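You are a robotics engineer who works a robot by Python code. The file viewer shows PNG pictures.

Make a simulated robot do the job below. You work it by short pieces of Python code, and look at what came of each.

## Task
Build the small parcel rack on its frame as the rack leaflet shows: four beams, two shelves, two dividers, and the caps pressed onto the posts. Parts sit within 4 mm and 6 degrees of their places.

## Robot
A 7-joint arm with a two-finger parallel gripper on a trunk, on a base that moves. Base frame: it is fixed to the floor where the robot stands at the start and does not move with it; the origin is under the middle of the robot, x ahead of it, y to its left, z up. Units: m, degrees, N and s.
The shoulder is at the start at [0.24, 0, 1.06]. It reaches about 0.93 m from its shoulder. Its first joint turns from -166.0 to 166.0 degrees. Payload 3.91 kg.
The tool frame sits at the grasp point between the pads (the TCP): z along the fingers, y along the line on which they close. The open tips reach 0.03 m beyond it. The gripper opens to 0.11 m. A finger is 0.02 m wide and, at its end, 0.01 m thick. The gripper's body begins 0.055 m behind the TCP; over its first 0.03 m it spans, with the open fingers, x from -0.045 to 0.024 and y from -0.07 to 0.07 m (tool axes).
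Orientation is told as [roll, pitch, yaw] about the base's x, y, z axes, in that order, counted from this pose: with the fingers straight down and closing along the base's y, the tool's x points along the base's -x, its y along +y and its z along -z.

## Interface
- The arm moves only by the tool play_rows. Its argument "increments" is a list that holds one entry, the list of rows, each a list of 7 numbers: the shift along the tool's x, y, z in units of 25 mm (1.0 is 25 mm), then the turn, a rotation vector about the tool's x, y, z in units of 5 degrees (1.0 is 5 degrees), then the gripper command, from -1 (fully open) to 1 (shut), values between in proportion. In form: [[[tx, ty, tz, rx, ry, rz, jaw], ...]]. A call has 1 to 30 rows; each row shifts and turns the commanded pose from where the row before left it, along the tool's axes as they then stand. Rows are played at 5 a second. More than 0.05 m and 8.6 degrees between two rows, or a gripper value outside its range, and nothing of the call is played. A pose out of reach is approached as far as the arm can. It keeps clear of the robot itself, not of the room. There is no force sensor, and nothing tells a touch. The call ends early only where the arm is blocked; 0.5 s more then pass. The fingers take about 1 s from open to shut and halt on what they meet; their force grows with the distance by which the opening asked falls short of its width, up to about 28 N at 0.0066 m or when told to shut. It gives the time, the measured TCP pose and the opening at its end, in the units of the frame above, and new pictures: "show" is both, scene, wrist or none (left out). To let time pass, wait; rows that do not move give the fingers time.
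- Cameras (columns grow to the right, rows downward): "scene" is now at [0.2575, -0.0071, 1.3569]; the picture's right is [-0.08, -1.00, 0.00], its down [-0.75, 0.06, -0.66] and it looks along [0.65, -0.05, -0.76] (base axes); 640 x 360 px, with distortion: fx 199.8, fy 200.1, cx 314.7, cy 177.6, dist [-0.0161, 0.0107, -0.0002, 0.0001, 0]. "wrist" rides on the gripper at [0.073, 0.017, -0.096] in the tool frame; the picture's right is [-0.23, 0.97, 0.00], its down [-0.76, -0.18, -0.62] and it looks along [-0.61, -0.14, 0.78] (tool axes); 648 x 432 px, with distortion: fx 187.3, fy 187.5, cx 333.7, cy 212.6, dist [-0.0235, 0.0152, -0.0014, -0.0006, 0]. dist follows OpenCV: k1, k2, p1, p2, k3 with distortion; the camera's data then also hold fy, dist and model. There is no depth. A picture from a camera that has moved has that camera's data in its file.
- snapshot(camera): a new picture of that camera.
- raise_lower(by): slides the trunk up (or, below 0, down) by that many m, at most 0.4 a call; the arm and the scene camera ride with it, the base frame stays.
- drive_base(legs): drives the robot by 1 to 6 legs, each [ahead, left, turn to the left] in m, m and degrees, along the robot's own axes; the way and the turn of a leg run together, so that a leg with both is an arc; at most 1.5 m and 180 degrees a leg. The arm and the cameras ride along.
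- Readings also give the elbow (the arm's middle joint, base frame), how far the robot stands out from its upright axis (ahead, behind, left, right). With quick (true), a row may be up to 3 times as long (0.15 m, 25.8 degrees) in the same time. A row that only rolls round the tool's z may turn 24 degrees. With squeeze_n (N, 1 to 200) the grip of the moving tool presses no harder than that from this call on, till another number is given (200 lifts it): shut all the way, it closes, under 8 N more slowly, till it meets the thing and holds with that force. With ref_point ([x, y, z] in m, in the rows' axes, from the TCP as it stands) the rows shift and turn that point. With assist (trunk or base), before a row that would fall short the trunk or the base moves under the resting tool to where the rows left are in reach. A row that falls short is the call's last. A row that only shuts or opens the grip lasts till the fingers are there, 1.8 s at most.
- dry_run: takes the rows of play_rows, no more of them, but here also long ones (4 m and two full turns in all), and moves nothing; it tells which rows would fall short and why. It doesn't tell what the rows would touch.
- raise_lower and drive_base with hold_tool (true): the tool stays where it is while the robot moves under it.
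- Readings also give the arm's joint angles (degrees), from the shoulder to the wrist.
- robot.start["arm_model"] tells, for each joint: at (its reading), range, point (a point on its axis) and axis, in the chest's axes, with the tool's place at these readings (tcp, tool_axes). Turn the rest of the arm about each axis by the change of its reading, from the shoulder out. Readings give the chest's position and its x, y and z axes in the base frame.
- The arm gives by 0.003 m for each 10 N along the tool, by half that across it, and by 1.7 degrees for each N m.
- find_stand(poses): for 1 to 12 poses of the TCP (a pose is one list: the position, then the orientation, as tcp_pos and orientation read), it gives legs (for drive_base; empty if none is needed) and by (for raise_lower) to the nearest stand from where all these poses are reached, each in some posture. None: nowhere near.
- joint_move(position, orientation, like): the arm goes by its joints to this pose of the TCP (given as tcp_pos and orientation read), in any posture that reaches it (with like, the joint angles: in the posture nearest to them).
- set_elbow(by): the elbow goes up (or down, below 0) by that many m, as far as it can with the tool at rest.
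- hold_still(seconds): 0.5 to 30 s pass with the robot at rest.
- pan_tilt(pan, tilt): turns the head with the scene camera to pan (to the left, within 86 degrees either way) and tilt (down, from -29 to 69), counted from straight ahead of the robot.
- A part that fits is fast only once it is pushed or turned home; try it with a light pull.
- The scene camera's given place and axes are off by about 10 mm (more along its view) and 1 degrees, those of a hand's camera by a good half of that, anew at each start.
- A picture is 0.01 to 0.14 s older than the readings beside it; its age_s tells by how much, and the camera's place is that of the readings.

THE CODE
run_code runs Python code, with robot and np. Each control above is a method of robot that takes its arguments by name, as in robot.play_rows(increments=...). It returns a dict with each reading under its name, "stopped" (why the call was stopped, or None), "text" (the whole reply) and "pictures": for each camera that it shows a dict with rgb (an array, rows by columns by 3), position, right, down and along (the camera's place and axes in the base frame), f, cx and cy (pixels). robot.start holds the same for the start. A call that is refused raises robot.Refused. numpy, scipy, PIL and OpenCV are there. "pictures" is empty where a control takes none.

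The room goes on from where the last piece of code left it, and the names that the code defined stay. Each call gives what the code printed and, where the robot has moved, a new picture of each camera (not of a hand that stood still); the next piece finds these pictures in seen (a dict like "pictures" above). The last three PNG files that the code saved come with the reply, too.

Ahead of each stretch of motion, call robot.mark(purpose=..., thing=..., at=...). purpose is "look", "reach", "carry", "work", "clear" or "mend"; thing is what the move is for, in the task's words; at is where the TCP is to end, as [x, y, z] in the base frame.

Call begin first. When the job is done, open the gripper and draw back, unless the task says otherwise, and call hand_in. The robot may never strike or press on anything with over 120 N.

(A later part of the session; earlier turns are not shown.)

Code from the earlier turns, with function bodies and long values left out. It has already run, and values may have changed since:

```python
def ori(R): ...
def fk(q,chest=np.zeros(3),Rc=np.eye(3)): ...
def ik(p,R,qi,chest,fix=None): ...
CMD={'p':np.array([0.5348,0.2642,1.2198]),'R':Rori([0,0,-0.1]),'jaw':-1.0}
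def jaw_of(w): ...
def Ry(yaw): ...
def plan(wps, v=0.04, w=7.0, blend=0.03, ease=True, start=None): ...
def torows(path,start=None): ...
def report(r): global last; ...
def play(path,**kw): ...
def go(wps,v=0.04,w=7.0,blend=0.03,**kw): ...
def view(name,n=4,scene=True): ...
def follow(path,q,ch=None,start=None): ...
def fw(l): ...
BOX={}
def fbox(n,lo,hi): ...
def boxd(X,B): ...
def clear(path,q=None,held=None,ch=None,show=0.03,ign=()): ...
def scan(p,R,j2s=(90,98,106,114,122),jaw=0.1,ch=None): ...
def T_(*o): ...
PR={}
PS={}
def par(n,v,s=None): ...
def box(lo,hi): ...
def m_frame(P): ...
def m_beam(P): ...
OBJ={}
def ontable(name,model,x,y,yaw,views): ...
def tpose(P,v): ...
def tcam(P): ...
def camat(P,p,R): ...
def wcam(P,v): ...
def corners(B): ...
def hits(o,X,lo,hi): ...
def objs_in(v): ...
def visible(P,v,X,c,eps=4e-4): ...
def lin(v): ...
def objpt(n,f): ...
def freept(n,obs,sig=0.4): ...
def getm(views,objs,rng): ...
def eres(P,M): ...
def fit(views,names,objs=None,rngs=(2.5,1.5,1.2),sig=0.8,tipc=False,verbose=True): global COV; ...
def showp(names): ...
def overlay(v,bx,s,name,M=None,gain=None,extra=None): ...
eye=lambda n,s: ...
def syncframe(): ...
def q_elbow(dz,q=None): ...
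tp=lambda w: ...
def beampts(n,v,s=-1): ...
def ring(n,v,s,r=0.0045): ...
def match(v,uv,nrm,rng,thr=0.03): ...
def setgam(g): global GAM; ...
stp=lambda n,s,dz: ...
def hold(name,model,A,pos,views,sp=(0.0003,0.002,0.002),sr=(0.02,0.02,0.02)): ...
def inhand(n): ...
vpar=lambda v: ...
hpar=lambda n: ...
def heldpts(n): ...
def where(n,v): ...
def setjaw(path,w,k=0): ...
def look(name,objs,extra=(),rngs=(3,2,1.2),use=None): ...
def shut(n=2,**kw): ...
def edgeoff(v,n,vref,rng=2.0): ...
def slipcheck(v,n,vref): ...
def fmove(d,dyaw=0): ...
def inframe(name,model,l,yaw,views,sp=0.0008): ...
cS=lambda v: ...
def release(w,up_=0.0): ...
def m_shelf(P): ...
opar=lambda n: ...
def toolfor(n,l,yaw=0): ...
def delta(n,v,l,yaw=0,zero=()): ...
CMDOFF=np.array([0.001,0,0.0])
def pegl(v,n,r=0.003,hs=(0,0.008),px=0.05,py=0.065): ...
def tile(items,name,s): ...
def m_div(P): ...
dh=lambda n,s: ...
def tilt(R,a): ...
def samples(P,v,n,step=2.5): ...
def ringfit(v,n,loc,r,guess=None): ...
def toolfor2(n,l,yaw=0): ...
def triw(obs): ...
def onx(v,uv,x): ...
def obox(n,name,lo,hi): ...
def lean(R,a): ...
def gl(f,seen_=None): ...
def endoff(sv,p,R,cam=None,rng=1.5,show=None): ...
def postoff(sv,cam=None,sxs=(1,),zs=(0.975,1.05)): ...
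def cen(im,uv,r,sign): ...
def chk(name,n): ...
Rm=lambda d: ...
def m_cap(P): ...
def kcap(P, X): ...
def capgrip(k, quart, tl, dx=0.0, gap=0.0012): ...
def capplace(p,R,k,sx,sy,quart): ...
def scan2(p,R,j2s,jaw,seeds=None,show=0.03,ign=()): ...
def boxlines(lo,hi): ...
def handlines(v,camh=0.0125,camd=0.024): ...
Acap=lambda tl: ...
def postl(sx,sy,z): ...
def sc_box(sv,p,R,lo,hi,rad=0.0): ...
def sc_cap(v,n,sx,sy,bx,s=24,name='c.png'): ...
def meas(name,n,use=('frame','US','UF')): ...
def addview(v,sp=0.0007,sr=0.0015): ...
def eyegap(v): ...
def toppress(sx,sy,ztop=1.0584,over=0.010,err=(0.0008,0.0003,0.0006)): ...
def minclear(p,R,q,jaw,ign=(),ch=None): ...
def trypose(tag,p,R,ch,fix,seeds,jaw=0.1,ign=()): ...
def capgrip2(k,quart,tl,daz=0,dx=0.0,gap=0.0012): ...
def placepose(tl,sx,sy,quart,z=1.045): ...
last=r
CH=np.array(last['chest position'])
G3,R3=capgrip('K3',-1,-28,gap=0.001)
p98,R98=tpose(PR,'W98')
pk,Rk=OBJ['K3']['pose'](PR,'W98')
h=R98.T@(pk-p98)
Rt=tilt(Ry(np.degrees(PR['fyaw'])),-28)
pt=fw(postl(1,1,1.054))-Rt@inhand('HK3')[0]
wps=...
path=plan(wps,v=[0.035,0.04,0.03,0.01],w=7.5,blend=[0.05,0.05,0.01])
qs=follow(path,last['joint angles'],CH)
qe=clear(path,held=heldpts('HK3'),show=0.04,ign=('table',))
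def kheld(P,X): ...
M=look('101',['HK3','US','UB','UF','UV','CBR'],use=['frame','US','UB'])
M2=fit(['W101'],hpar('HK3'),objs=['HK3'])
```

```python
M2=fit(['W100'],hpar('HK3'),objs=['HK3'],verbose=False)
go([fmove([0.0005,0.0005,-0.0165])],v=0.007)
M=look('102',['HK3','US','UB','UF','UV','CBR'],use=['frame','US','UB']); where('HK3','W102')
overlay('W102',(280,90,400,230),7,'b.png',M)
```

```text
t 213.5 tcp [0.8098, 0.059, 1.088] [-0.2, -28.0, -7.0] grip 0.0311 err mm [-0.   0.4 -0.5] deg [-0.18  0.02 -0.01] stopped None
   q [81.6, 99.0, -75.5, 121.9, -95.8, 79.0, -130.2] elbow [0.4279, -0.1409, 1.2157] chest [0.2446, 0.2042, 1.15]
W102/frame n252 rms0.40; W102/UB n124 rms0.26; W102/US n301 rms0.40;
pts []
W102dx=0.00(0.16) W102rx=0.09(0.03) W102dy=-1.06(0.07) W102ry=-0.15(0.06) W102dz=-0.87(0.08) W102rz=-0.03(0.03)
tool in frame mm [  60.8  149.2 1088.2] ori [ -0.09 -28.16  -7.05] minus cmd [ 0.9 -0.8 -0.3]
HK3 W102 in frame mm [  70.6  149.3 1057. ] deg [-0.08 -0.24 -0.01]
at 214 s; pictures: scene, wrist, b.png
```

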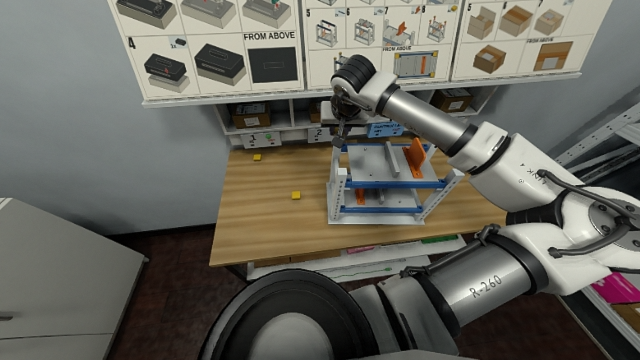

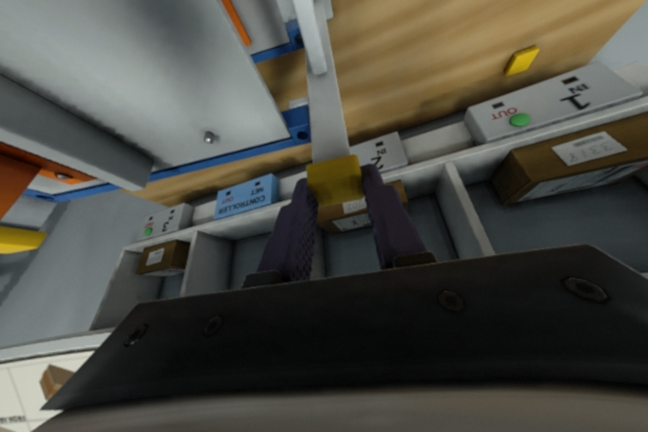

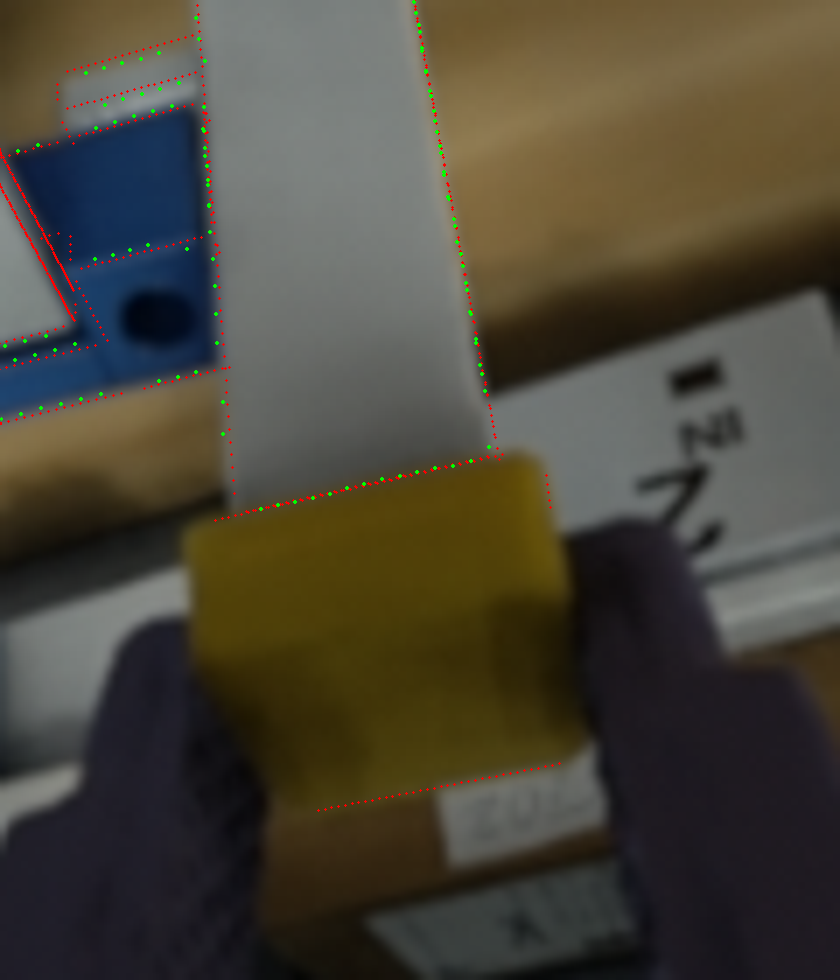

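```python
def ez(): return last['tcp_pos'][2]-CMD['p'][2]
e0=ez()
go([fmove([-0.0003,0.0001,-0.007])],v=0.0025)
assert ez()-e0<0.0022,'caught on the rim'
go([fmove([0,0,-0.006])],v=0.003)
M=look('103',['HK3','US','UB','UF','UV','CBR'],use=['frame','US','UB']); l,e=where('HK3','W103'); slipcheck('W103','HK3','W102')
assert l[2]<1.047
robot.mark(purpose='work',thing='cap',at=fw([PR['b']-0.005,PR['a'],1.09]).round(4).tolist())
release(0.044)
pc=toppress(1,1,ztop=1.0592,over=0.011,err=(0.0006,-0.0005,-0.0003))
inframe('CBL',m_cap,[0.07,0.1496,1.0452],0,[],sp=0.0005); PS['CBLz']=0.003; PS['CBLyaw']=0.02
M=look('104',['CBL','US','UB','UF','UV','CBR'],use=['frame','US','UB'])
M=fit(['W104'],['CBLx','CBLy','CBLz','CBLyaw'],objs=['CBL'],rngs=(3,2,1.2)); showp(['CBLx','CBLy','CBLz','CBLyaw'])
overlay('W104',(280,80,400,220),7,'b.png',M)
```

```text
t 214.5 tcp [0.8104, 0.0579, 1.0797] [-0.1, -28.0, -7.0] grip 0.0311 err mm [ 0.9 -0.9 -1.8] deg [-0.09  0.01  0.04] stopped None
   q [81.7, 98.6, -76.4, 122.3, -96.7, 78.5, -129.9] elbow [0.4266, -0.1432, 1.2111] chest [0.2447, 0.2041, 1.15]
t 215.6 tcp [0.8113, 0.0588, 1.0765] [0.0, -28.0, -7.1] grip 0.0311 err mm [1.8 0.  1. ] deg [ 0.   -0.   -0.02] stopped None
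   q [81.7, 98.2, -77.0, 122.6, -97.4, 78.1, -129.8] elbow [0.4277, -0.1433, 1.2107] chest [0.2445, 0.2042, 1.15]
W103/frame n254 rms0.52; W103/UB n131 rms0.34; W103/US n374 rms0.34;
pts []
W103dx=0.20(0.17) W103rx=0.03(0.03) W103dy=-1.39(0.06) W103ry=-0.11(0.07) W103dz=-0.36(0.08) W103rz=0.00(0.04)
tool in frame mm [  61.1  148.8 1076.1] ori [ -0.02 -28.15  -7.09] minus cmd [ 1.5 -1.3  0.5]
HK3 W103 in frame mm [  70.9  148.9 1044.8] deg [-0.02 -0.23 -0.01]
  slip px (0, 0, 2) [0.06]
  slip px (0, 5, 7) [0.03]
t 216.5 tcp [0.8111, 0.0588, 1.0757] [0.0, -28.0, -7.1] grip 0.0438 err mm [1.6 0.  0.2] deg [ 0.   -0.   -0.02] stopped None
   q [81.8, 98.2, -77.1, 122.7, -97.6, 78.0, -129.6] elbow [0.4262, -0.1445, 1.2073] chest [0.2446, 0.2042, 1.15]
t 218.4 tcp [0.8157, 0.058, 1.0962] [0.0, -28.0, -7.1] grip 0.0 err mm [ 1.7 -0.3  0.5] deg [ 0.   -0.   -0.02] stopped None
   q [81.1, 99.7, -74.9, 120.9, -95.1, 79.2, -130.6] elbow [0.4325, -0.1416, 1.2195] chest [0.2446, 0.2042, 1.15]
t 219.5 tcp [0.813, 0.0584, 1.0918] [-0.1, -28.8, -7.0] grip 0.0 err mm [-1.   0.1 12.1] deg [-0.19 -0.78  0.04] stopped None
   q [81.3, 99.2, -75.7, 121.6, -96.5, 78.4, -130.1] elbow [0.4316, -0.1418, 1.2145] chest [0.2436, 0.2045, 1.1507]
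W104/frame n203 rms0.48; W104/UB n146 rms0.27; W104/US n300 rms0.43;
pts []
W104dx=0.38(0.17) W104rx=0.02(0.03) W104dy=-1.11(0.07) W104ry=-0.19(0.07) W104dz=-1.48(0.09) W104rz=-0.11(0.04)
tool in frame mm [  63.6  149.3 1090.5] ori [ -0.09 -28.97  -7.12] minus cmd [-0.5 -0.7 10.8]
W104/CBL n36 rms0.38;
pts []
CBLx=70.23(0.40) CBLy=149.21(0.14) CBLz=1045.20(0.42) CBLyaw=-0.47(0.70)
at 220 s; pictures: scene, wrist, b.png
```

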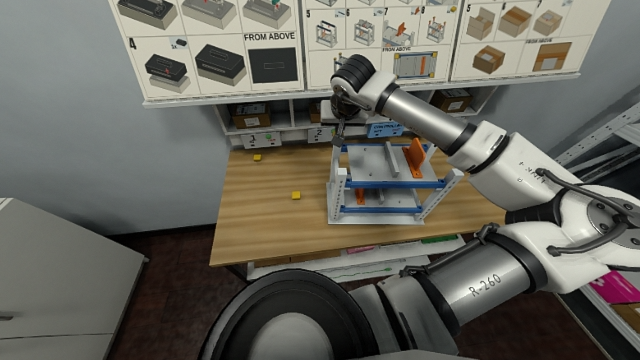

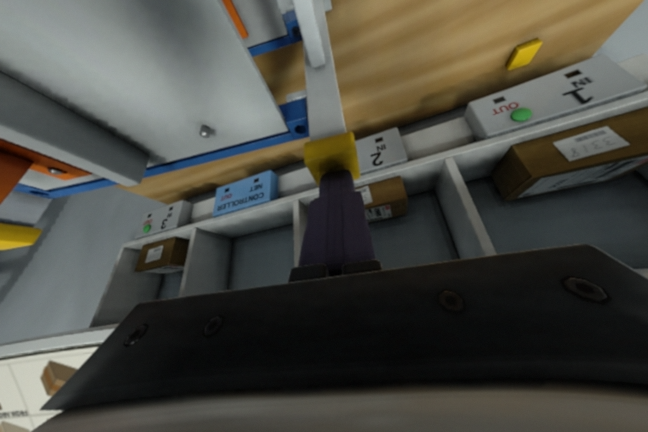

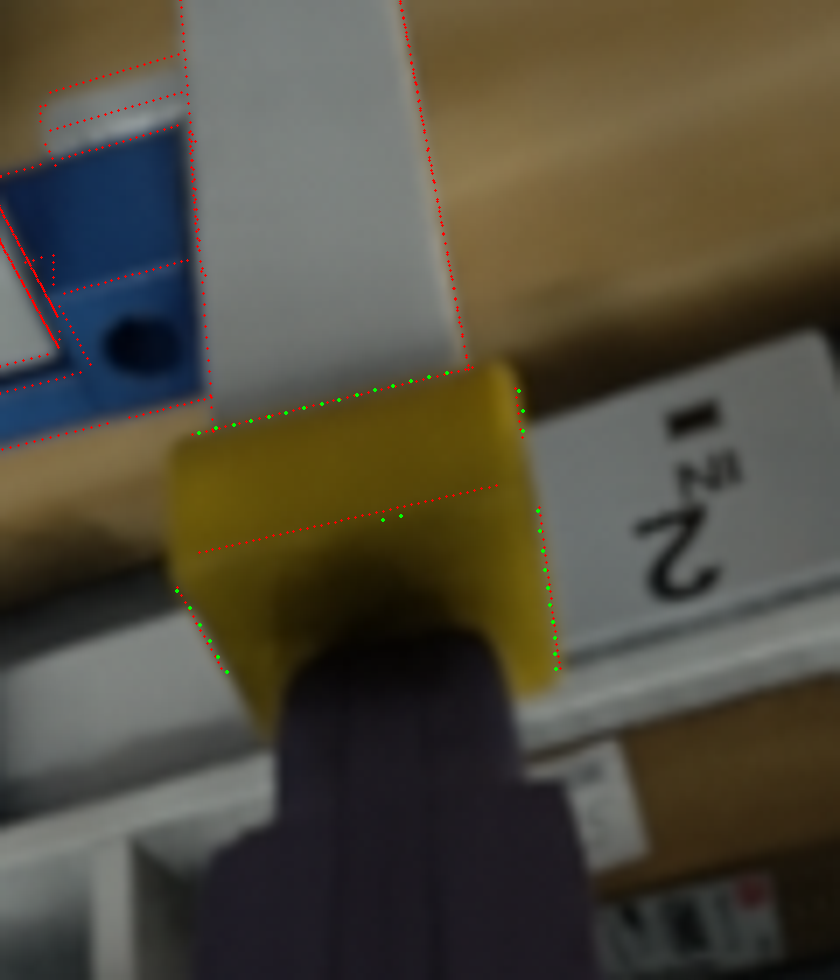

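```python
fbox('capBL',[0.054,0.1335,1.045],[0.086,0.1655,1.06]); del BOX['cK2']
CH=np.array([0.2446,0.2042,1.15])
G2,R2=capgrip('K2',-1,-20,gap=0.001)
wps=[(CMD['p']+[0,0,0.033],None),(np.array([0.785,0.175,1.105]),tilt(Ry(-38),-25)),(np.array([0.79,0.222,0.96]),tilt(Ry(-84),-21)),(G2+[-0.002,0.012,0.07],R2)]
path=setjaw(plan(wps,v=[0.02,0.04,0.04,0.028],w=7.5,blend=[0.012,0.05,0.04]),0.052,k=5)
qs=follow(path,last['joint angles'],CH); print(np.array([np.r_[k,q[1],q[2],q[5],fk(q,CH)[2][3],p] for k,(q,(p,_,_)) in enumerate(zip(qs,path))])[::2])
qe=clear(path[1:],show=0.04,ign=('table',))
```

```text
[[   0.       99.16    -75.6317   78.7871    0.4301   -0.141     1.216     0.814     0.0583    1.0902]
 [   2.      102.4652  -73.5569   81.8601    0.4422   -0.1329    1.2375    0.8095    0.0767    1.1115]
 [   4.      107.7598  -75.2656   87.5682    0.4842   -0.1077    1.2684    0.796     0.1308    1.1078]
 [   6.      110.7356  -79.9865   92.0619    0.5298   -0.0765    1.2832    0.7873    0.1744    1.0866]
 [   8.      110.2766  -86.1524   94.2494    0.562    -0.0555    1.277     0.7868    0.192     1.0525]
 [  10.      107.4879  -92.7922   95.3034    0.5924   -0.0367    1.2565    0.7884    0.2066    1.0076]
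 [  12.      104.3698  -96.9551   96.1743    0.6127   -0.0231    1.2352    0.7897    0.2163    0.9737]
 [  14.       99.9724 -102.2536   93.8487    0.6269   -0.0151    1.205     0.7925    0.2224    0.9222]
 [  16.       96.456  -105.7637   91.9945    0.6337   -0.011     1.181     0.7951    0.2228    0.8836]]
16 rows; q end [  42.   96. -106.  110.  -96.   92.  -18.] elbow [ 0.6336 -0.011   1.181 ] limit margins [83. 13. 41. 22. 68. 19. 41.]
    [('fing', 'capBL', 18, 0), ('fing', 'postBL', 22, 0), ('fore', 'postFL', 38, 15)]
at 220 s; pictures: none, as the robot has not moved
```

```python
robot.mark(purpose='clear',thing='cap',at=(CMD['p']+[0,0,0.033]).round(4).tolist())
play(path[:2])
robot.mark(purpose='reach',thing='cap',at=G2.round(4).tolist())
play(path[2:])
M=look('105',['K2'],extra=opar('K2'),use=['K2','frame'],rngs=(4,2,1.2))
CH=np.array(last['chest position'])
G2,R2=capgrip('K2',-1,-20,gap=0.001)
path=plan([(G2+[0,0.002,0.025],R2),(G2-[0.0008,0.0,-0.0002],R2)],v=[0.022,0.011],blend=0.015)
for dz in (0.06,0.09):
    qq=q_elbow(dz); print(np.round(qq),fk(qq,CH)[2][3]); qe=clear(path,qq,show=0.05,ign=('table',))
```

```text
t 220.3 tcp [0.8133, 0.0624, 1.1085] [-0.2, -28.2, -7.0] grip 0.0 err mm [-0.2  1.9 -0.2] deg [-0.2  -0.18 -0.01] stopped None
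   q [80.7, 100.8, -73.5, 120.4, -93.4, 80.0, -130.6] elbow [0.4325, -0.1406, 1.2267] chest [0.2452, 0.2054, 1.1498]
t 223.8 tcp [0.7969, 0.2244, 0.882] [0.0, -20.0, -93.5] grip 0.0519 err mm [ 1.8  1.6 -1.6] deg [ 0.   -0.    0.34] stopped None
   q [41.3, 97.1, -106.2, 110.1, -95.2, 91.3, -18.3] elbow [0.6357, -0.011, 1.1826] chest [0.2453, 0.2052, 1.1497]
W105/frame n141 rms0.43; W105/K2 n57 rms0.23;
pts []
W105dx=0.34(0.32) W105rx=0.02(0.08) W105dy=-0.28(0.53) W105ry=-0.04(0.08) W105dz=-0.05(0.34) W105rz=0.02(0.08) K2x=796.51(0.35) K2y=202.98(0.41) K2yaw=-4.35(0.79)
tool in frame mm [ 26.5 311.4 883.5] ori [  0.04 -19.96 -93.55] minus cmd [ 1.6  0.2 -0.2]
[  37.  108. -115.  110.  -87.   80.  -18.] [0.6413 0.0202 1.2444]
6 rows; q end [  37.  101. -122.  107.  -94.   76.  -16.] elbow [0.6496 0.0171 1.2027] limit margins [126.  17.  25.  37.  70.  36. 154.]
    [('fore', 'postFL', 30, 5)]
[  34.  113. -120.  110.  -83.   74.  -19.] [0.642  0.0402 1.2744]
6 rows; q end [  33.  106. -127.  107.  -90.   70.  -16.] elbow [0.6551 0.0371 1.2307] limit margins [129.  12.  20.  37.  74.  42. 154.]
    [('fore', 'postFL', 49, 5)]
at 224 s; pictures: scene, wrist
```

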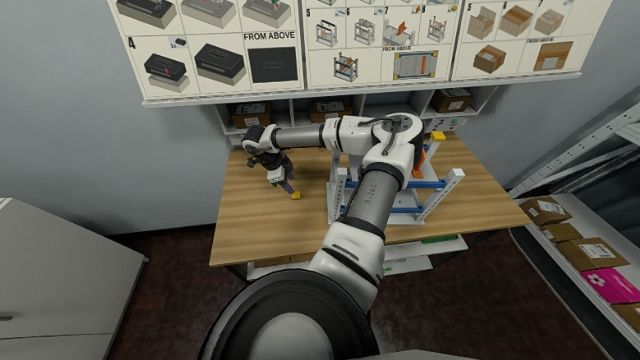

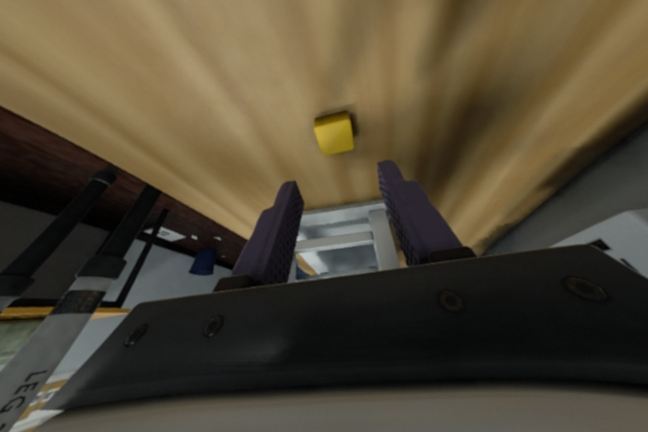

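```python
report(robot.set_elbow(by=0.085))
qe=clear(path,show=0.04,ign=('table',)); assert fk(qe,CH)[2][3][2]>1.21
play(path)
M=look('106',['K2'],extra=opar('K2'),use=['K2','frame']); pg_,Rg_=tpose(PR,'W106'); pk,Rk=OBJ['K2']['pose'](PR,'W106'); h=Rg_.T@(pk-pg_); print('cap in tool',h,'true - wanted',pg_-G2)
assert np.abs(pg_-G2).max()<0.0025 and abs(h[1])<0.003
shut(3)
assert 0.027<last['grip_width']<0.034
robot.mark(purpose='carry',thing='cap',at=fw([-PR['b'],-PR['a']+0.007,1.076]).round(4).tolist())
go([(CMD['p']+[0,0,0.012],None),(CMD['p']+[-0.008,0.0,0.045],None)],v=[0.008,0.015],blend=0.008)
assert 0.027<last['grip_width']<0.034
h[1]=0.0001
hold('HK2',m_cap,Acap(-20),h,[],sp=(0.0007,0.0002,0.0007),sr=(0.003,0.005,0.003)); OBJ['HK2']['keep']=kheld
M=look('107',['HK2'],extra=hpar('HK2'),use=['HK2','frame'])
overlay('W107',(280,125,400,245),7,'a.png',M)
Rt=tilt(Ry(np.degrees(PR['fyaw'])-90),-20); pt=fw(postl(-1,-1,1.054))-Rt@inhand('HK2')[0]; print(pt)
wps=[(np.array([0.74,0.19,1.11]),tilt(Ry(-96),-14)),(fw([-0.05,-0.04,1.14]),tilt(Ry(-97),-16)),(pt+[0,0,0.05]-CMDOFF,Rt),(pt+[0,0,0.02]-CMDOFF,Rt)]
path=plan(wps,v=[0.04,0.04,0.035,0.012],w=7.5,blend=[0.07,0.04,0.018])
qs=follow(path,last['joint angles'],CH); print(np.array([np.r_[k,q[1],q[2],q[5],fk(q,CH)[2][3],p] for k,(q,(p,_,_)) in enumerate(zip(qs,path))])[::2])
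qe=clear(path,held=heldpts('HK2'),show=0.04,ign=('table',))
print(robot.dry_run(increments=[torows(path+[(pt-[0,0,0.02],Rt,1.0)])])['text'])
```

```text
t 224.9 tcp [0.7968, 0.2243, 0.8819] [0.0, -19.8, -93.5] grip 0.0519 err mm [ 1.7  1.5 -1.7] deg [ 0.2  -0.01  0.34] stopped None
   q [35.8, 110.1, -117.6, 110.1, -85.5, 77.0, -18.2] elbow [0.6378, 0.0233, 1.2573] chest [0.2461, 0.205, 1.1503]
6 rows; q end [  35.  104. -124.  107.  -92.   73.  -16.] elbow [0.6524 0.0262 1.2163] limit margins [128.  15.  23.  37.  72.  39. 154.]
    [('fore', 'postFL', 39, 5)]
t 226.4 tcp [0.7971, 0.2118, 0.8137] [0.0, -19.9, -94.0] grip 0.0519 err mm [ 0.8  1.4 -0.1] deg [ 0.1  -0.01  0.35] stopped None
   q [35.7, 101.5, -121.7, 107.0, -93.9, 75.6, -16.6] elbow [0.6496, 0.0207, 1.2058] chest [0.2446, 0.2047, 1.1515]
W106/frame n41 rms0.13; W106/K2 n63 rms0.63;
pts []
W106dx=-0.01(0.45) W106rx=-0.03(0.08) W106dy=-0.11(0.61) W106ry=0.01(0.08) W106dz=0.39(0.27) W106rz=0.00(0.08) K2x=795.88(0.47) K2y=203.24(0.51) K2yaw=-4.73(0.77)
tool in frame mm [ 27.9 299.3 814.6] ori [ -0.02 -19.97 -94.02] minus cmd [0.4 0.4 0.8]
cap in tool [ 0.0043 -0.0002  0.0342] true - wanted [-0.0004  0.0004  0.001 ]
t 227.8 tcp [0.7972, 0.2118, 0.8139] [0.1, -19.9, -94.0] grip 0.0308 err mm [0.9 1.4 0.1] deg [ 0.09 -0.1   0.38] stopped None
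   q [35.8, 101.5, -121.7, 107.1, -93.9, 75.6, -16.5] elbow [0.6496, 0.0207, 1.2058] chest [0.2445, 0.2047, 1.1515]
t 229.3 tcp [0.79, 0.2114, 0.8596] [0.1, -19.9, -94.0] grip 0.0308 err mm [1.7 1.  0.8] deg [ 0.09 -0.1   0.38] stopped None
   q [38.2, 106.3, -117.7, 111.0, -89.9, 77.8, -17.0] elbow [0.6376, 0.0099, 1.2335] chest [0.2446, 0.2047, 1.1515]
W107/frame n77 rms0.60; W107/HK2 n31 rms0.24;
pts []
W107dx=-0.04(0.70) W107rx=-0.00(0.08) W107dy=-0.35(0.60) W107ry=-0.02(0.08) W107dz=0.21(0.34) W107rz=-0.01(0.09) HK2x=4.63(0.26) HK2y=0.18(0.18) HK2z=33.85(0.49) HK2rx=0.02(0.17) HK2ry=-0.07(0.27) HK2rz=-0.02(0.17)
tool in frame mm [ 20.9 297.8 860.2] ori [  0.07 -19.95 -93.99] minus cmd [ 1.3 -0.2  1.4]
[ 0.6449 -0.2154  1.0874]
[[   0.      108.4329 -115.7065   78.3788    0.6294    0.0046    1.249     0.7843    0.2087    0.8797]
 [   2.      115.6214 -106.74     81.0312    0.594    -0.0127    1.2962    0.7697    0.2025    0.9555]
 [   4.      121.7188  -96.336    84.5927    0.5537   -0.0246    1.3357    0.7551    0.1964    1.0313]
 [   6.      125.5     -85.4723   88.8075    0.5017   -0.0432    1.361     0.738     0.1692    1.0992]
 [   8.      124.7264  -80.7626   91.2299    0.444    -0.0725    1.3594    0.7212    0.0977    1.119 ]
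 [  10.      122.4148  -79.1108   92.6957    0.3927   -0.0933    1.3483    0.7057    0.0222    1.1264]
 [  12.      120.1075  -79.013    93.7854    0.3511   -0.1047    1.3361    0.6903   -0.0533    1.1338]
 [  14.      118.343   -80.1592   94.0894    0.3222   -0.1098    1.3259    0.6739   -0.1245    1.1391]
 [  16.      116.9216  -82.0445   93.0808    0.2998   -0.1122    1.317     0.6529   -0.1889    1.1381]
 [  18.      115.5679  -84.0806   91.4325    0.2923   -0.1155    1.3083    0.644    -0.2153    1.1242]
 [  20.      114.505   -85.5261   90.2434    0.2919   -0.1187    1.3015    0.6439   -0.2154    1.1074]]
21 rows; q end [106. 115. -86. 106. -85.  90. -82.] elbow [ 0.2919 -0.1187  1.3015] limit margins [58. -2. 31. 27. 76. 21. 89.]
    [('held', 'postFR', 18, 20), ('fing', 'postFR', 20, 20), ('held', 'divU', 25, 14), ('held', 'postFL', 29, 8), ('fing', 'divU', 31, 14), ('fing', 'postFL', 37, 9)]
every row is in reach
at 229 s; pictures: scene, wrist, a.png
```

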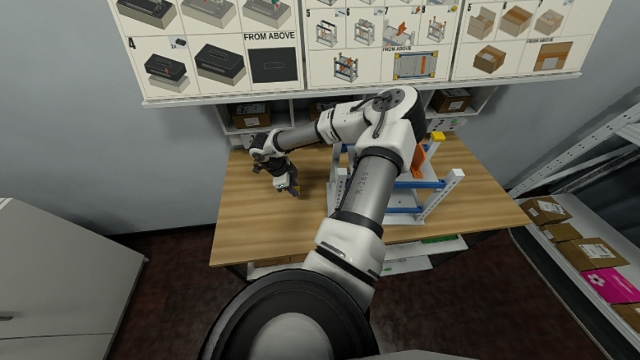

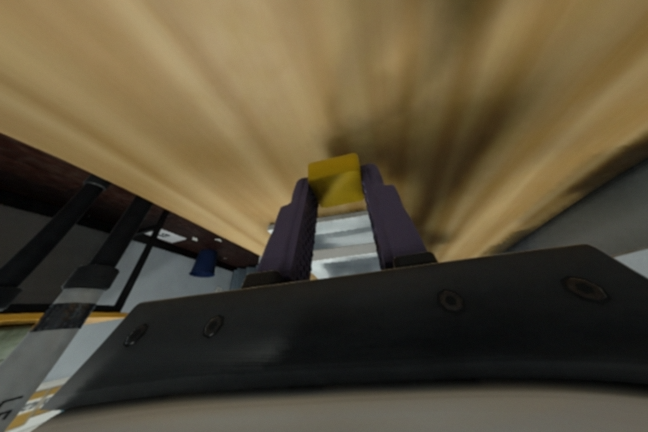

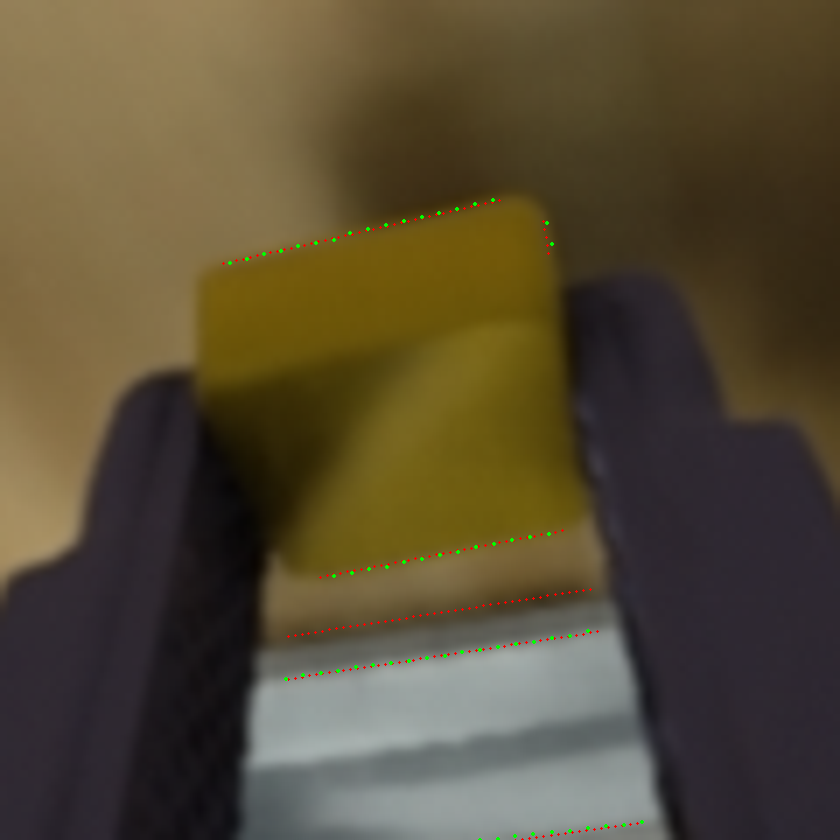

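```python
play(path)
assert last['grip_width']>0.027
M=look('108',['HK2','US','UB','UF','UV','CBR'],use=['frame','US','UF','UV','CBR']); where('HK2','W108'); slipcheck('W108','HK2','W107')
overlay('W108',(0,0,648,300),2,'a.png',M)
overlay('W108',(270,70,410,230),6,'b.png',M)
sc_cap('108','HK2',-1,-1,(440,150,480,190),22)
```

```text
t 233.9 tcp [0.6443, -0.2161, 1.1067] [0.3, -19.9, -97.1] grip 0.0308 err mm [ 0.4 -0.7 -0.7] deg [ 0.06 -0.29  0.09] stopped None
   q [103.8, 105.5, -79.0, 106.1, -91.8, 99.1, -81.3] elbow [0.2947, -0.1406, 1.2493] chest [0.2445, 0.2047, 1.1514]
W108/frame n161 rms0.53; W108/UF n54 rms0.20; W108/US n76 rms0.17; W108/CBR n115 rms0.29;
pts []
W108dx=0.06(0.12) W108rx=0.20(0.06) W108dy=0.90(0.13) W108ry=0.01(0.07) W108dz=-1.38(0.16) W108rz=0.03(0.04)
tool in frame mm [ -70.5 -142.  1106. ] ori [  0.29 -19.7  -97.09] minus cmd [ 0.7  0.5 -1.4]
HK2 W108 in frame mm [ -70.1 -149.  1072.5] deg [  0.25   0.22 -89.89]
  slip px (0, 0, 2) [0.13]
  slip px (0, 5, 7) [0.55]
at 234 s; pictures: scene, wrist, a.png, b.png, c.png
```

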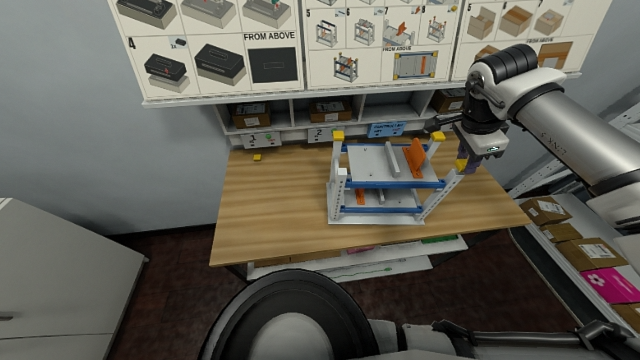

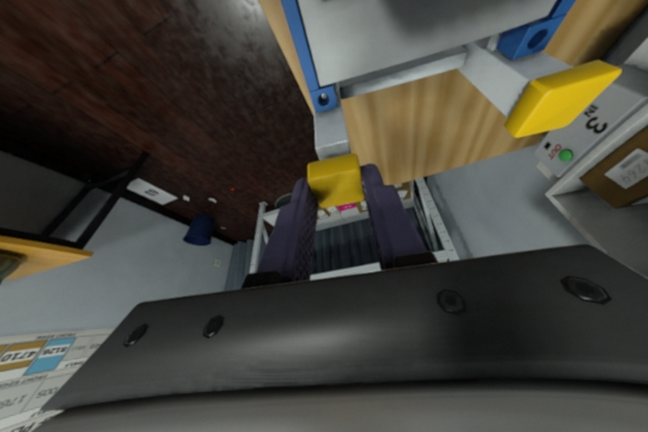

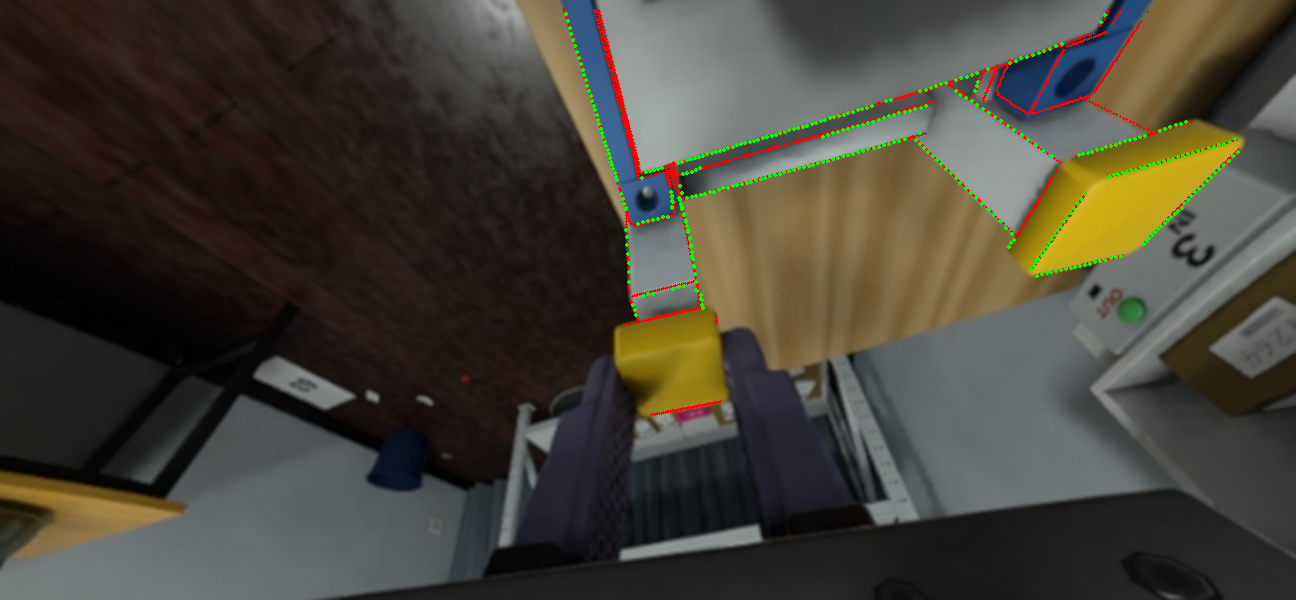

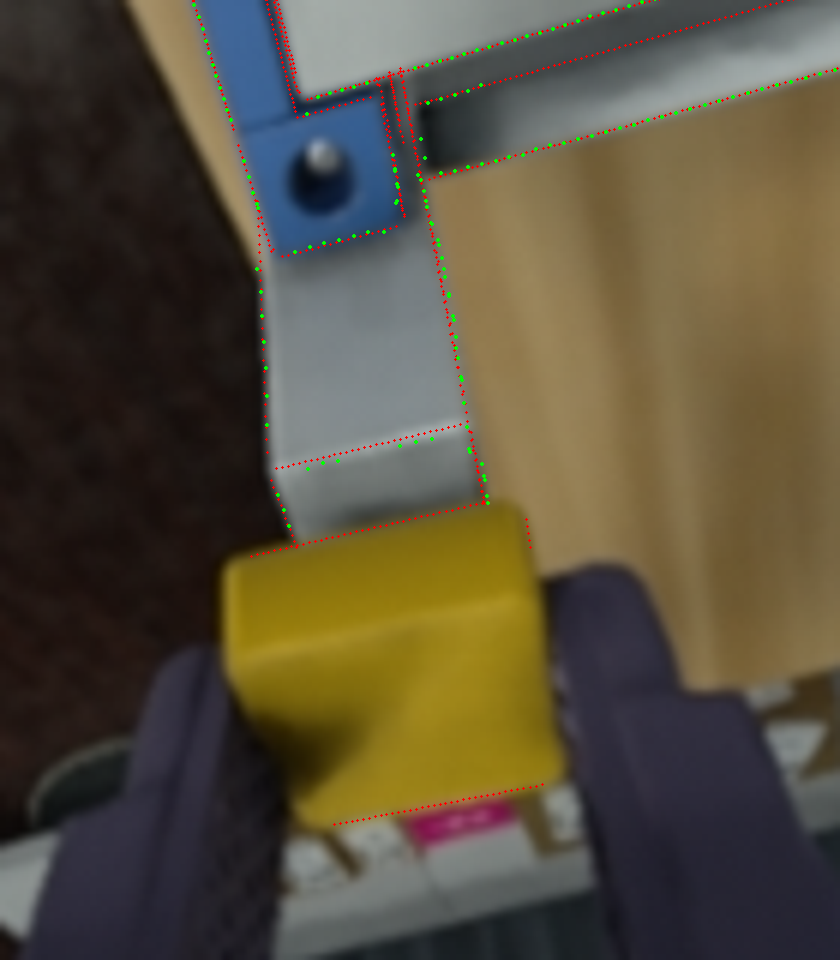

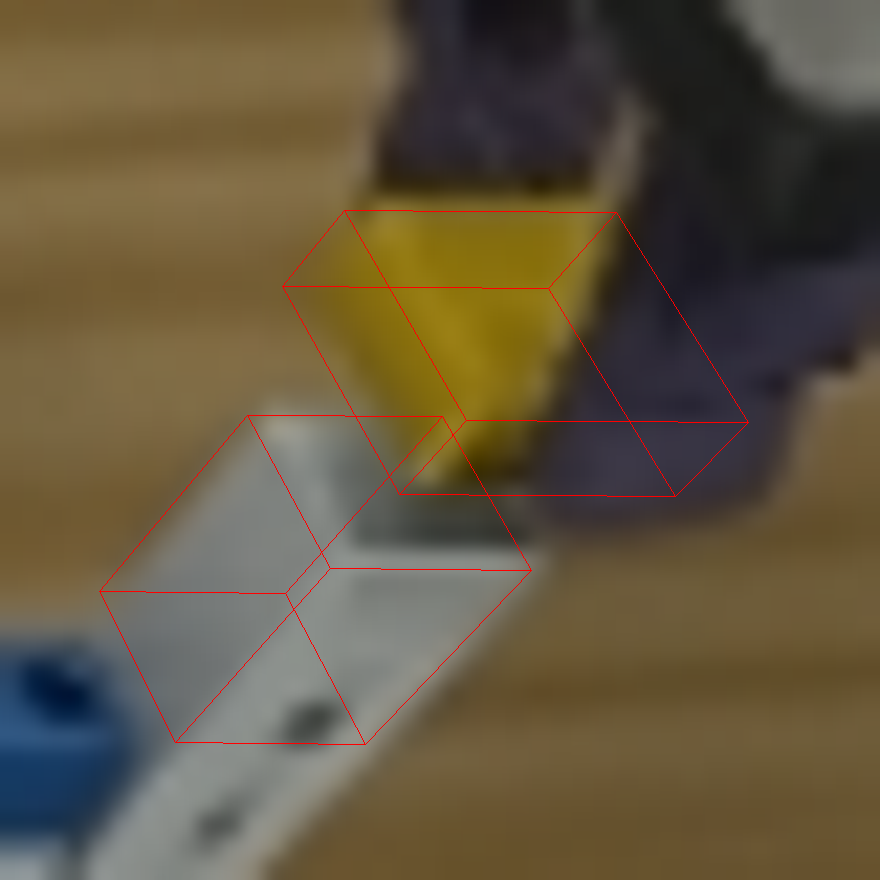

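```python
go([fmove([0.0002,-0.0004,-0.016])],v=0.007)
M=look('109',['HK2','US','UB','UF','UV','CBR'],use=['frame','US','UF','UV','CBR']); l,e=where('HK2','W109')
d=np.array(postl(-1,-1,0))[:2]-l[:2]; print(d); assert np.abs(d).max()<0.0013
e0=ez()
go([fmove([0.5*d[0],0.5*d[1],-(l[2]-1.050)])],v=0.0025)
assert ez()-e0<0.0022,'caught on the rim'
go([fmove([0,0,-0.006])],v=0.003)
M=look('110',['HK2','US','UB','UF','UV','CBR'],use=['frame','US','UF','UV','CBR']); l,e=where('HK2','W110'); slipcheck('W110','HK2','W109')
assert l[2]<1.047
robot.mark(purpose='work',thing='cap',at=fw([-PR['b'],-PR['a']+0.001,1.091]).round(4).tolist())
release(0.044)
pc=toppress(-1,-1,ztop=1.0592,over=0.011,err=(0.0007,0.0005,-0.0008))
inframe('CFR',m_cap,[-0.07,-0.1496,1.0452],-90,[],sp=0.0005); PS['CFRz']=0.003; PS['CFRyaw']=0.02
M=look('111',['CFR','US','UB','UF','UV','CBR'],use=['frame','US','UF','UV','CBR'])
M=fit(['W111'],['CFRx','CFRy','CFRz','CFRyaw'],objs=['CFR'],rngs=(3,2,1.2)); showp(['CFRx','CFRy','CFRz','CFRyaw'])
overlay('W111',(280,80,400,220),7,'b.png',M)
```

```text
t 235.0 tcp [0.6448, -0.2154, 1.091] [0.2, -19.9, -97.1] grip 0.0308 err mm [ 0.7  0.4 -0.4] deg [ 0.08 -0.2   0.05] stopped None
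   q [103.9, 104.4, -80.5, 107.0, -93.1, 98.0, -80.6] elbow [0.2919, -0.1419, 1.2467] chest [0.2446, 0.2047, 1.1514]
W109/frame n152 rms0.45; W109/UF n52 rms0.14; W109/US n88 rms0.22; W109/CBR n135 rms0.35;
pts []
W109dx=0.50(0.10) W109rx=0.25(0.05) W109dy=0.14(0.12) W109ry=0.06(0.06) W109dz=-1.28(0.15) W109rz=0.01(0.04)
tool in frame mm [ -70.2 -142.8 1090.1] ori [  0.13 -19.64 -97.05] minus cmd [ 0.7  0.  -1.3]
HK2 W109 in frame mm [ -69.9 -149.8 1056.7] deg [  0.1    0.28 -89.91]
[0.     0.0002]
t 236.0 tcp [0.644, -0.2167, 1.0839] [0.3, -19.9, -97.1] grip 0.0308 err mm [-0.1 -1.  -0.8] deg [ 0.06 -0.29  0.09] stopped None
   q [104.0, 104.0, -81.1, 107.3, -93.6, 97.5, -80.4] elbow [0.291, -0.1397, 1.2397] chest [0.2445, 0.2047, 1.1514]
t 237.0 tcp [0.6456, -0.2166, 1.0788] [0.3, -19.9, -97.1] grip 0.0308 err mm [ 1.5 -0.9  0.1] deg [ 0.06 -0.29  0.09] stopped None
   q [103.9, 103.6, -81.7, 107.6, -94.1, 97.1, -80.1] elbow [0.2951, -0.1416, 1.2413] chest [0.2445, 0.2047, 1.1514]
W110/frame n126 rms0.36; W110/UF n54 rms0.32; W110/US n31 rms0.30; W110/UV n17 rms0.19; W110/CBR n131 rms0.41;
pts []
W110dx=0.03(0.09) W110rx=0.16(0.06) W110dy=0.60(0.10) W110ry=0.09(0.06) W110dz=-0.75(0.14) W110rz=-0.04(0.04)
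tool in frame mm [ -69.4 -142.4 1078.3] ori [  0.18 -19.69 -97.12] minus cmd [ 1.5  0.2 -0.4]
HK2 W110 in frame mm [ -69.2 -149.5 1044.9] deg [  0.15   0.23 -89.96]
  slip px (0, 0, 2) [-0.05]
  slip px (0, 5, 7) [0.11]
t 237.8 tcp [0.6457, -0.2165, 1.0788] [0.3, -19.9, -97.1] grip 0.0437 err mm [ 1.6 -0.8  0.1] deg [ 0.06 -0.29  0.09] stopped None
   q [103.9, 103.6, -81.7, 107.6, -94.1, 97.1, -80.1] elbow [0.2951, -0.1416, 1.2413] chest [0.2445, 0.2047, 1.1514]
t 239.9 tcp [0.6457, -0.2224, 1.0947] [0.2, -19.8, -97.0] grip 0.0001 err mm [ 2.1 -0.2 -1.9] deg [ 0.18 -0.21  0.15] stopped None
   q [103.8, 104.8, -80.4, 105.6, -92.8, 98.0, -81.9] elbow [0.2946, -0.1424, 1.2489] chest [0.2445, 0.2047, 1.1514]
t 241.1 tcp [0.6447, -0.2229, 1.0908] [0.8, -20.4, -97.2] grip 0.0001 err mm [ 1.1 -0.7 10.2] deg [-0.49 -0.7   0.16] stopped None
   q [103.9, 104.4, -81.0, 106.3, -93.9, 97.3, -81.3] elbow [0.2941, -0.1391, 1.2444] chest [0.2444, 0.206, 1.1493]
W111/frame n153 rms0.51; W111/UF n48 rms0.17; W111/US n94 rms0.13; W111/CBR n138 rms0.34;
pts []
W111dx=-0.11(0.11) W111rx=0.27(0.05) W111dy=0.78(0.11) W111ry=0.06(0.06) W111dz=-1.19(0.14) W111rz=-0.04(0.04)
tool in frame mm [ -69.7 -149.  1090.2] ori [  0.65 -20.14 -97.22] minus cmd [0.9 0.2 9.6]
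W111/CFR n53 rms0.24;
pts []
CFRx=-69.46(0.13) CFRy=-149.41(0.35) CFRz=1045.01(0.47) CFRyaw=-89.96(0.58)
at 241 s; pictures: scene, wrist, b.png
```

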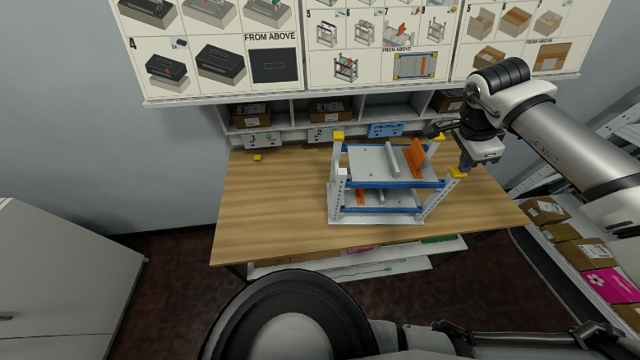

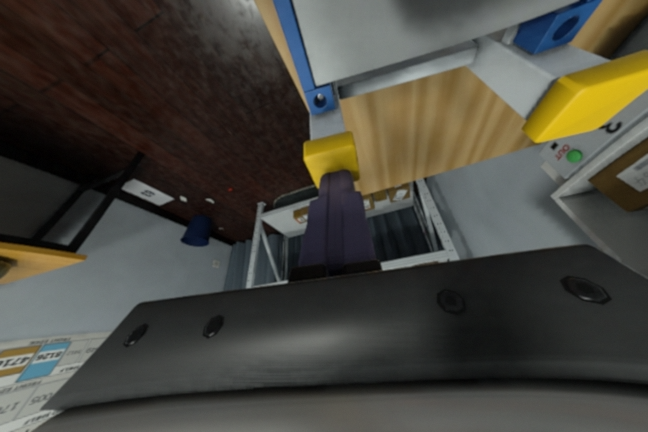

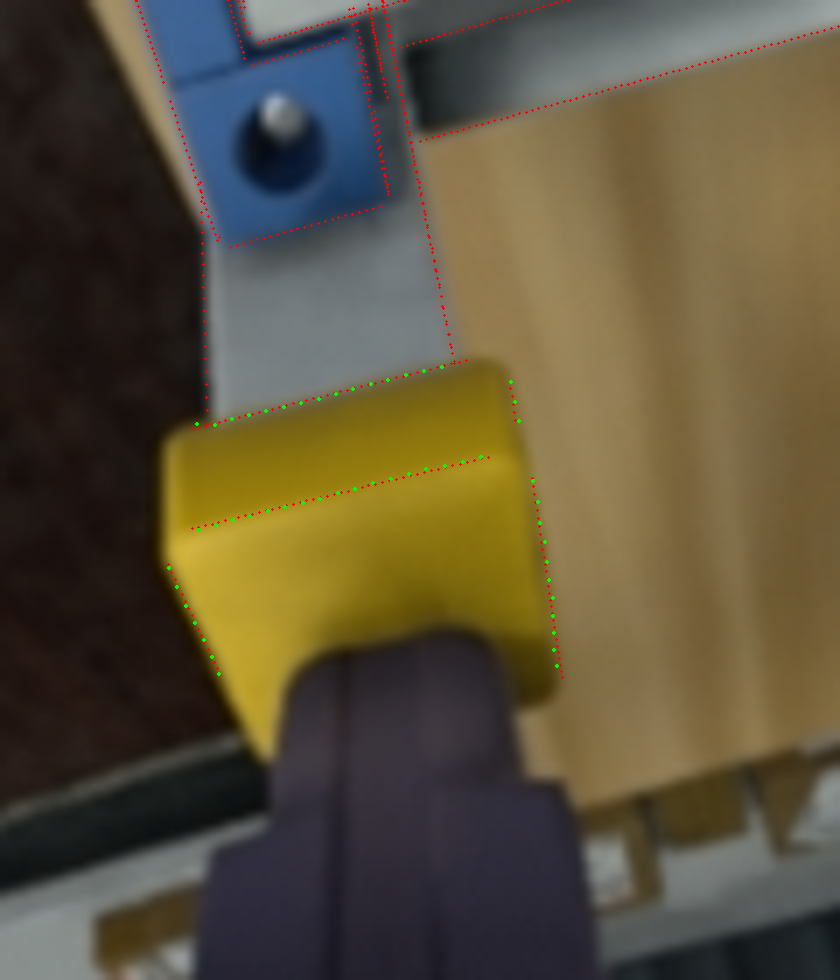

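```python
fbox('capFR',[-0.086,-0.1655,1.045],[-0.054,-0.1335,1.06]); del BOX['cK1']
CH=np.array([0.2446,0.2047,1.151])
b1=triw([('W25',(591.5,212.5)),('W51',(508.5,228.5)),('W101',(481.5,135.5))][:2])
G1,R1=capgrip2('K1',0,-53,-3,dx=0.002,gap=0.0012); print(G1,ori(R1))
wps=[(CMD['p']+[0,0,0.06],None),(fw([-0.02,0.10,1.135]),tilt(Ry(-62),-16)),(np.array([0.82,0.33,1.05]),tilt(Ry(-25),-30)),(np.array([0.88,0.375,0.90]),tilt(Ry(-10),-44))]
path=plan(wps,v=[0.025,0.04,0.04,0.04],w=7.5,blend=[0.018,0.08,0.06])
qs=follow(path,last['joint angles'],CH); print(np.array([np.r_[k,q[1],q[2],q[3],q[4],q[5],fk(q,CH)[2][3]] for k,(q,(p,_,_)) in enumerate(zip(qs,path))])[::2].round(3))
qe=clear(path[1:],show=0.04)
st=dict(p=path[-1][0],R=path[-1][1],jaw=jaw_of(0.052))
path2=plan([(G1+[-0.045,0.005,0.018],R1),(G1+[-0.008,0.001,0.003],R1),(G1,R1)],v=[0.025,0.015,0.008],blend=[0.03,0.006],start=st)
for j3 in (-115,-125,-132):
    q,e=ik(st['p'],st['R'],qe,CH,(2,j3)); print(np.round(q),fk(q,CH)[2][3]); clear(path2,q,show=0.035)
```

```text
[0.9851 0.2507 0.8819] [[-0.4, -0.1], [0.4, 0.1]]
[1.0011 0.3678 0.8083] [ -0.     -53.      -6.4493]
[[   0.     104.625  -80.776  105.786  -93.216   97.916    0.293   -0.14     1.247]
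 [   2.     107.897  -76.87   103.572  -89.358  101.112    0.299   -0.134    1.269]
 [   4.     107.874  -74.116  110.618  -86.312  100.872    0.312   -0.135    1.271]
 [   6.     108.117  -72.034  116.355  -83.165  100.305    0.342   -0.136    1.273]
 [   8.     108.694  -71.263  119.89   -80.703   99.184    0.385   -0.132    1.277]
 [  10.     109.524  -72.48   123.405  -81.916   96.53     0.436   -0.12     1.281]
 [  12.     110.69   -76.006  125.816  -86.133   93.526    0.492   -0.097    1.286]
 [  14.     111.57   -80.919  125.402  -91.11    91.261    0.551   -0.059    1.289]
 [  16.     111.606  -86.493  122.648  -96.901   89.364    0.603   -0.009    1.286]
 [  18.     109.048  -95.079  119.964 -108.204   85.392    0.642    0.034    1.266]
 [  20.     103.975 -105.631  117.345 -123.713   80.008    0.666    0.058    1.229]
 [  22.      99.614 -112.814  113.715 -135.432   76.199    0.679    0.076    1.198]]
22 rows; q end [  26.  100. -113.  114. -135.   76.  -69.] elbow [0.6795 0.0762 1.1977] limit margins [60. 12. 34. 21. 29. 14. 88.]
    [('fing', 'capFR', 26, 0), ('fing', 'divU', 29, 3), ('fing', 'postFR', 30, 0)]
[  25.  102. -115.  114. -134.   74.  -66.] [0.6798 0.084  1.2134]
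10 rows; q end [  18.   91. -125.   87. -151.   59.  -68.] elbow [0.6964 0.1224 1.1343] limit margins [140.  23.  22.  35.  12.  42. 104.]
    [('fing', 'table', 1, 9), ('body', 'box1', 8, 9), ('cam', 'table', 11, 9), ('elbow', 'postFL', 17, 9), ('body', 'rail', 29, 9), ('fing', 'box1', 31, 9), ('upper', 'postFL', 32, 9)]
[  19.  113. -125.  114. -129.   65.  -58.] [0.6755 0.1243 1.2729]
10 rows; q end [  12.   98. -135.   87. -147.   55.  -59.] elbow [0.702  0.1544 1.1735] limit margins [146.  12.  12.  35.  17.  50. 113.]
    [('fing', 'table', 1, 9), ('body', 'box1', 8, 9), ('cam', 'table', 11, 9), ('body', 'rail', 29, 9), ('fing', 'box1', 31, 9)]
[  13.  119. -132.  114. -127.   59.  -53.] [0.6687 0.154  1.3032]
10 rows; q end [   8.  101. -141.   87. -145.   51.  -53.] elbow [0.7027 0.1774 1.194 ] limit margins [151.   7.   6.  35.  19.  56. 119.]
    [('fing', 'table', 1, 9), ('body', 'box1', 8, 9), ('cam', 'table', 11, 9), ('body', 'rail', 29, 9), ('fing', 'box1', 31, 9)]
at 241 s; pictures: none, as the robot has not moved
```

```python
import inspect
from PIL import Image
s=robot.snapshot(camera='scene')
p=s['pictures']['scene']
Image.fromarray(p['rgb']).resize((1280,720),Image.LANCZOS).save('s.png')
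print({k:v for k,v in s.items() if k not in('pictures','text')})
print(BOX['box1'],BOX['btn1'],BOX['table'])
print(OBJ['K1'])
for i,(a,b,c) in enumerate(path): print(i,a,np.round(ori(b),1),c)
import dis
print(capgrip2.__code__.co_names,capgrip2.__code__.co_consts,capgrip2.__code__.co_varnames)
```

```text
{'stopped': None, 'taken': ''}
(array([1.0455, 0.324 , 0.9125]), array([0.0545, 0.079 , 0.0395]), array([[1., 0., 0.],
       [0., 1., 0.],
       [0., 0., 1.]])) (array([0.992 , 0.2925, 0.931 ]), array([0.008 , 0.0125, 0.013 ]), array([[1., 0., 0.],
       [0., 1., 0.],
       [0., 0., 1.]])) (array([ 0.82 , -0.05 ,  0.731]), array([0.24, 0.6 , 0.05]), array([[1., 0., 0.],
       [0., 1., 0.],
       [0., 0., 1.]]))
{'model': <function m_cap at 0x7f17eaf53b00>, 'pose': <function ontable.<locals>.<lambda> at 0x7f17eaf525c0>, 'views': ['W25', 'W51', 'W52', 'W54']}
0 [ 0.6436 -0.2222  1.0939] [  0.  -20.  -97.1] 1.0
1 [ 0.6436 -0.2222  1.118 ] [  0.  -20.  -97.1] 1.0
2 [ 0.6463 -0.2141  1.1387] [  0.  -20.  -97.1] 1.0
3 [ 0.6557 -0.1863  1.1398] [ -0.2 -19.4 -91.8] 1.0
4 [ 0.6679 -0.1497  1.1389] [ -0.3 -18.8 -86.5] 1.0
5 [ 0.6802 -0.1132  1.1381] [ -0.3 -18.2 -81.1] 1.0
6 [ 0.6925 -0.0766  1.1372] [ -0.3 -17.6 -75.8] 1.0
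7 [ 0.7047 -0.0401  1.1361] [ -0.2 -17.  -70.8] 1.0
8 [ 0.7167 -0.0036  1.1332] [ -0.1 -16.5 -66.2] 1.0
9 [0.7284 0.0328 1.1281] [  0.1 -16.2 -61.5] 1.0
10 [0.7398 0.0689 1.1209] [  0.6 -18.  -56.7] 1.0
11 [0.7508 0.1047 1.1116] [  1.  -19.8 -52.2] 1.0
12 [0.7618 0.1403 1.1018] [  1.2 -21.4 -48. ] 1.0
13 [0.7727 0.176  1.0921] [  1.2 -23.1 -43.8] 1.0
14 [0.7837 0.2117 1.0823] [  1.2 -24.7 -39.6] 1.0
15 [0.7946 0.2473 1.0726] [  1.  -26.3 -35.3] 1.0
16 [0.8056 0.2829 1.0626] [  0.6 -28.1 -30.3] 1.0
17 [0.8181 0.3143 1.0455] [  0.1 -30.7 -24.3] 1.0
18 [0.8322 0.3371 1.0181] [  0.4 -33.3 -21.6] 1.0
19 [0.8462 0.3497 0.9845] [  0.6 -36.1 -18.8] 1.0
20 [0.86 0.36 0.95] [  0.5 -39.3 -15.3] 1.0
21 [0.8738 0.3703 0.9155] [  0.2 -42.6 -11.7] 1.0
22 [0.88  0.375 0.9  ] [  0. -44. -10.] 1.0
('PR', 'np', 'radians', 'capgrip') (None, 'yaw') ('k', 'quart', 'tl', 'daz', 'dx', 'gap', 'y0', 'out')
at 241 s; pictures: s.png
```

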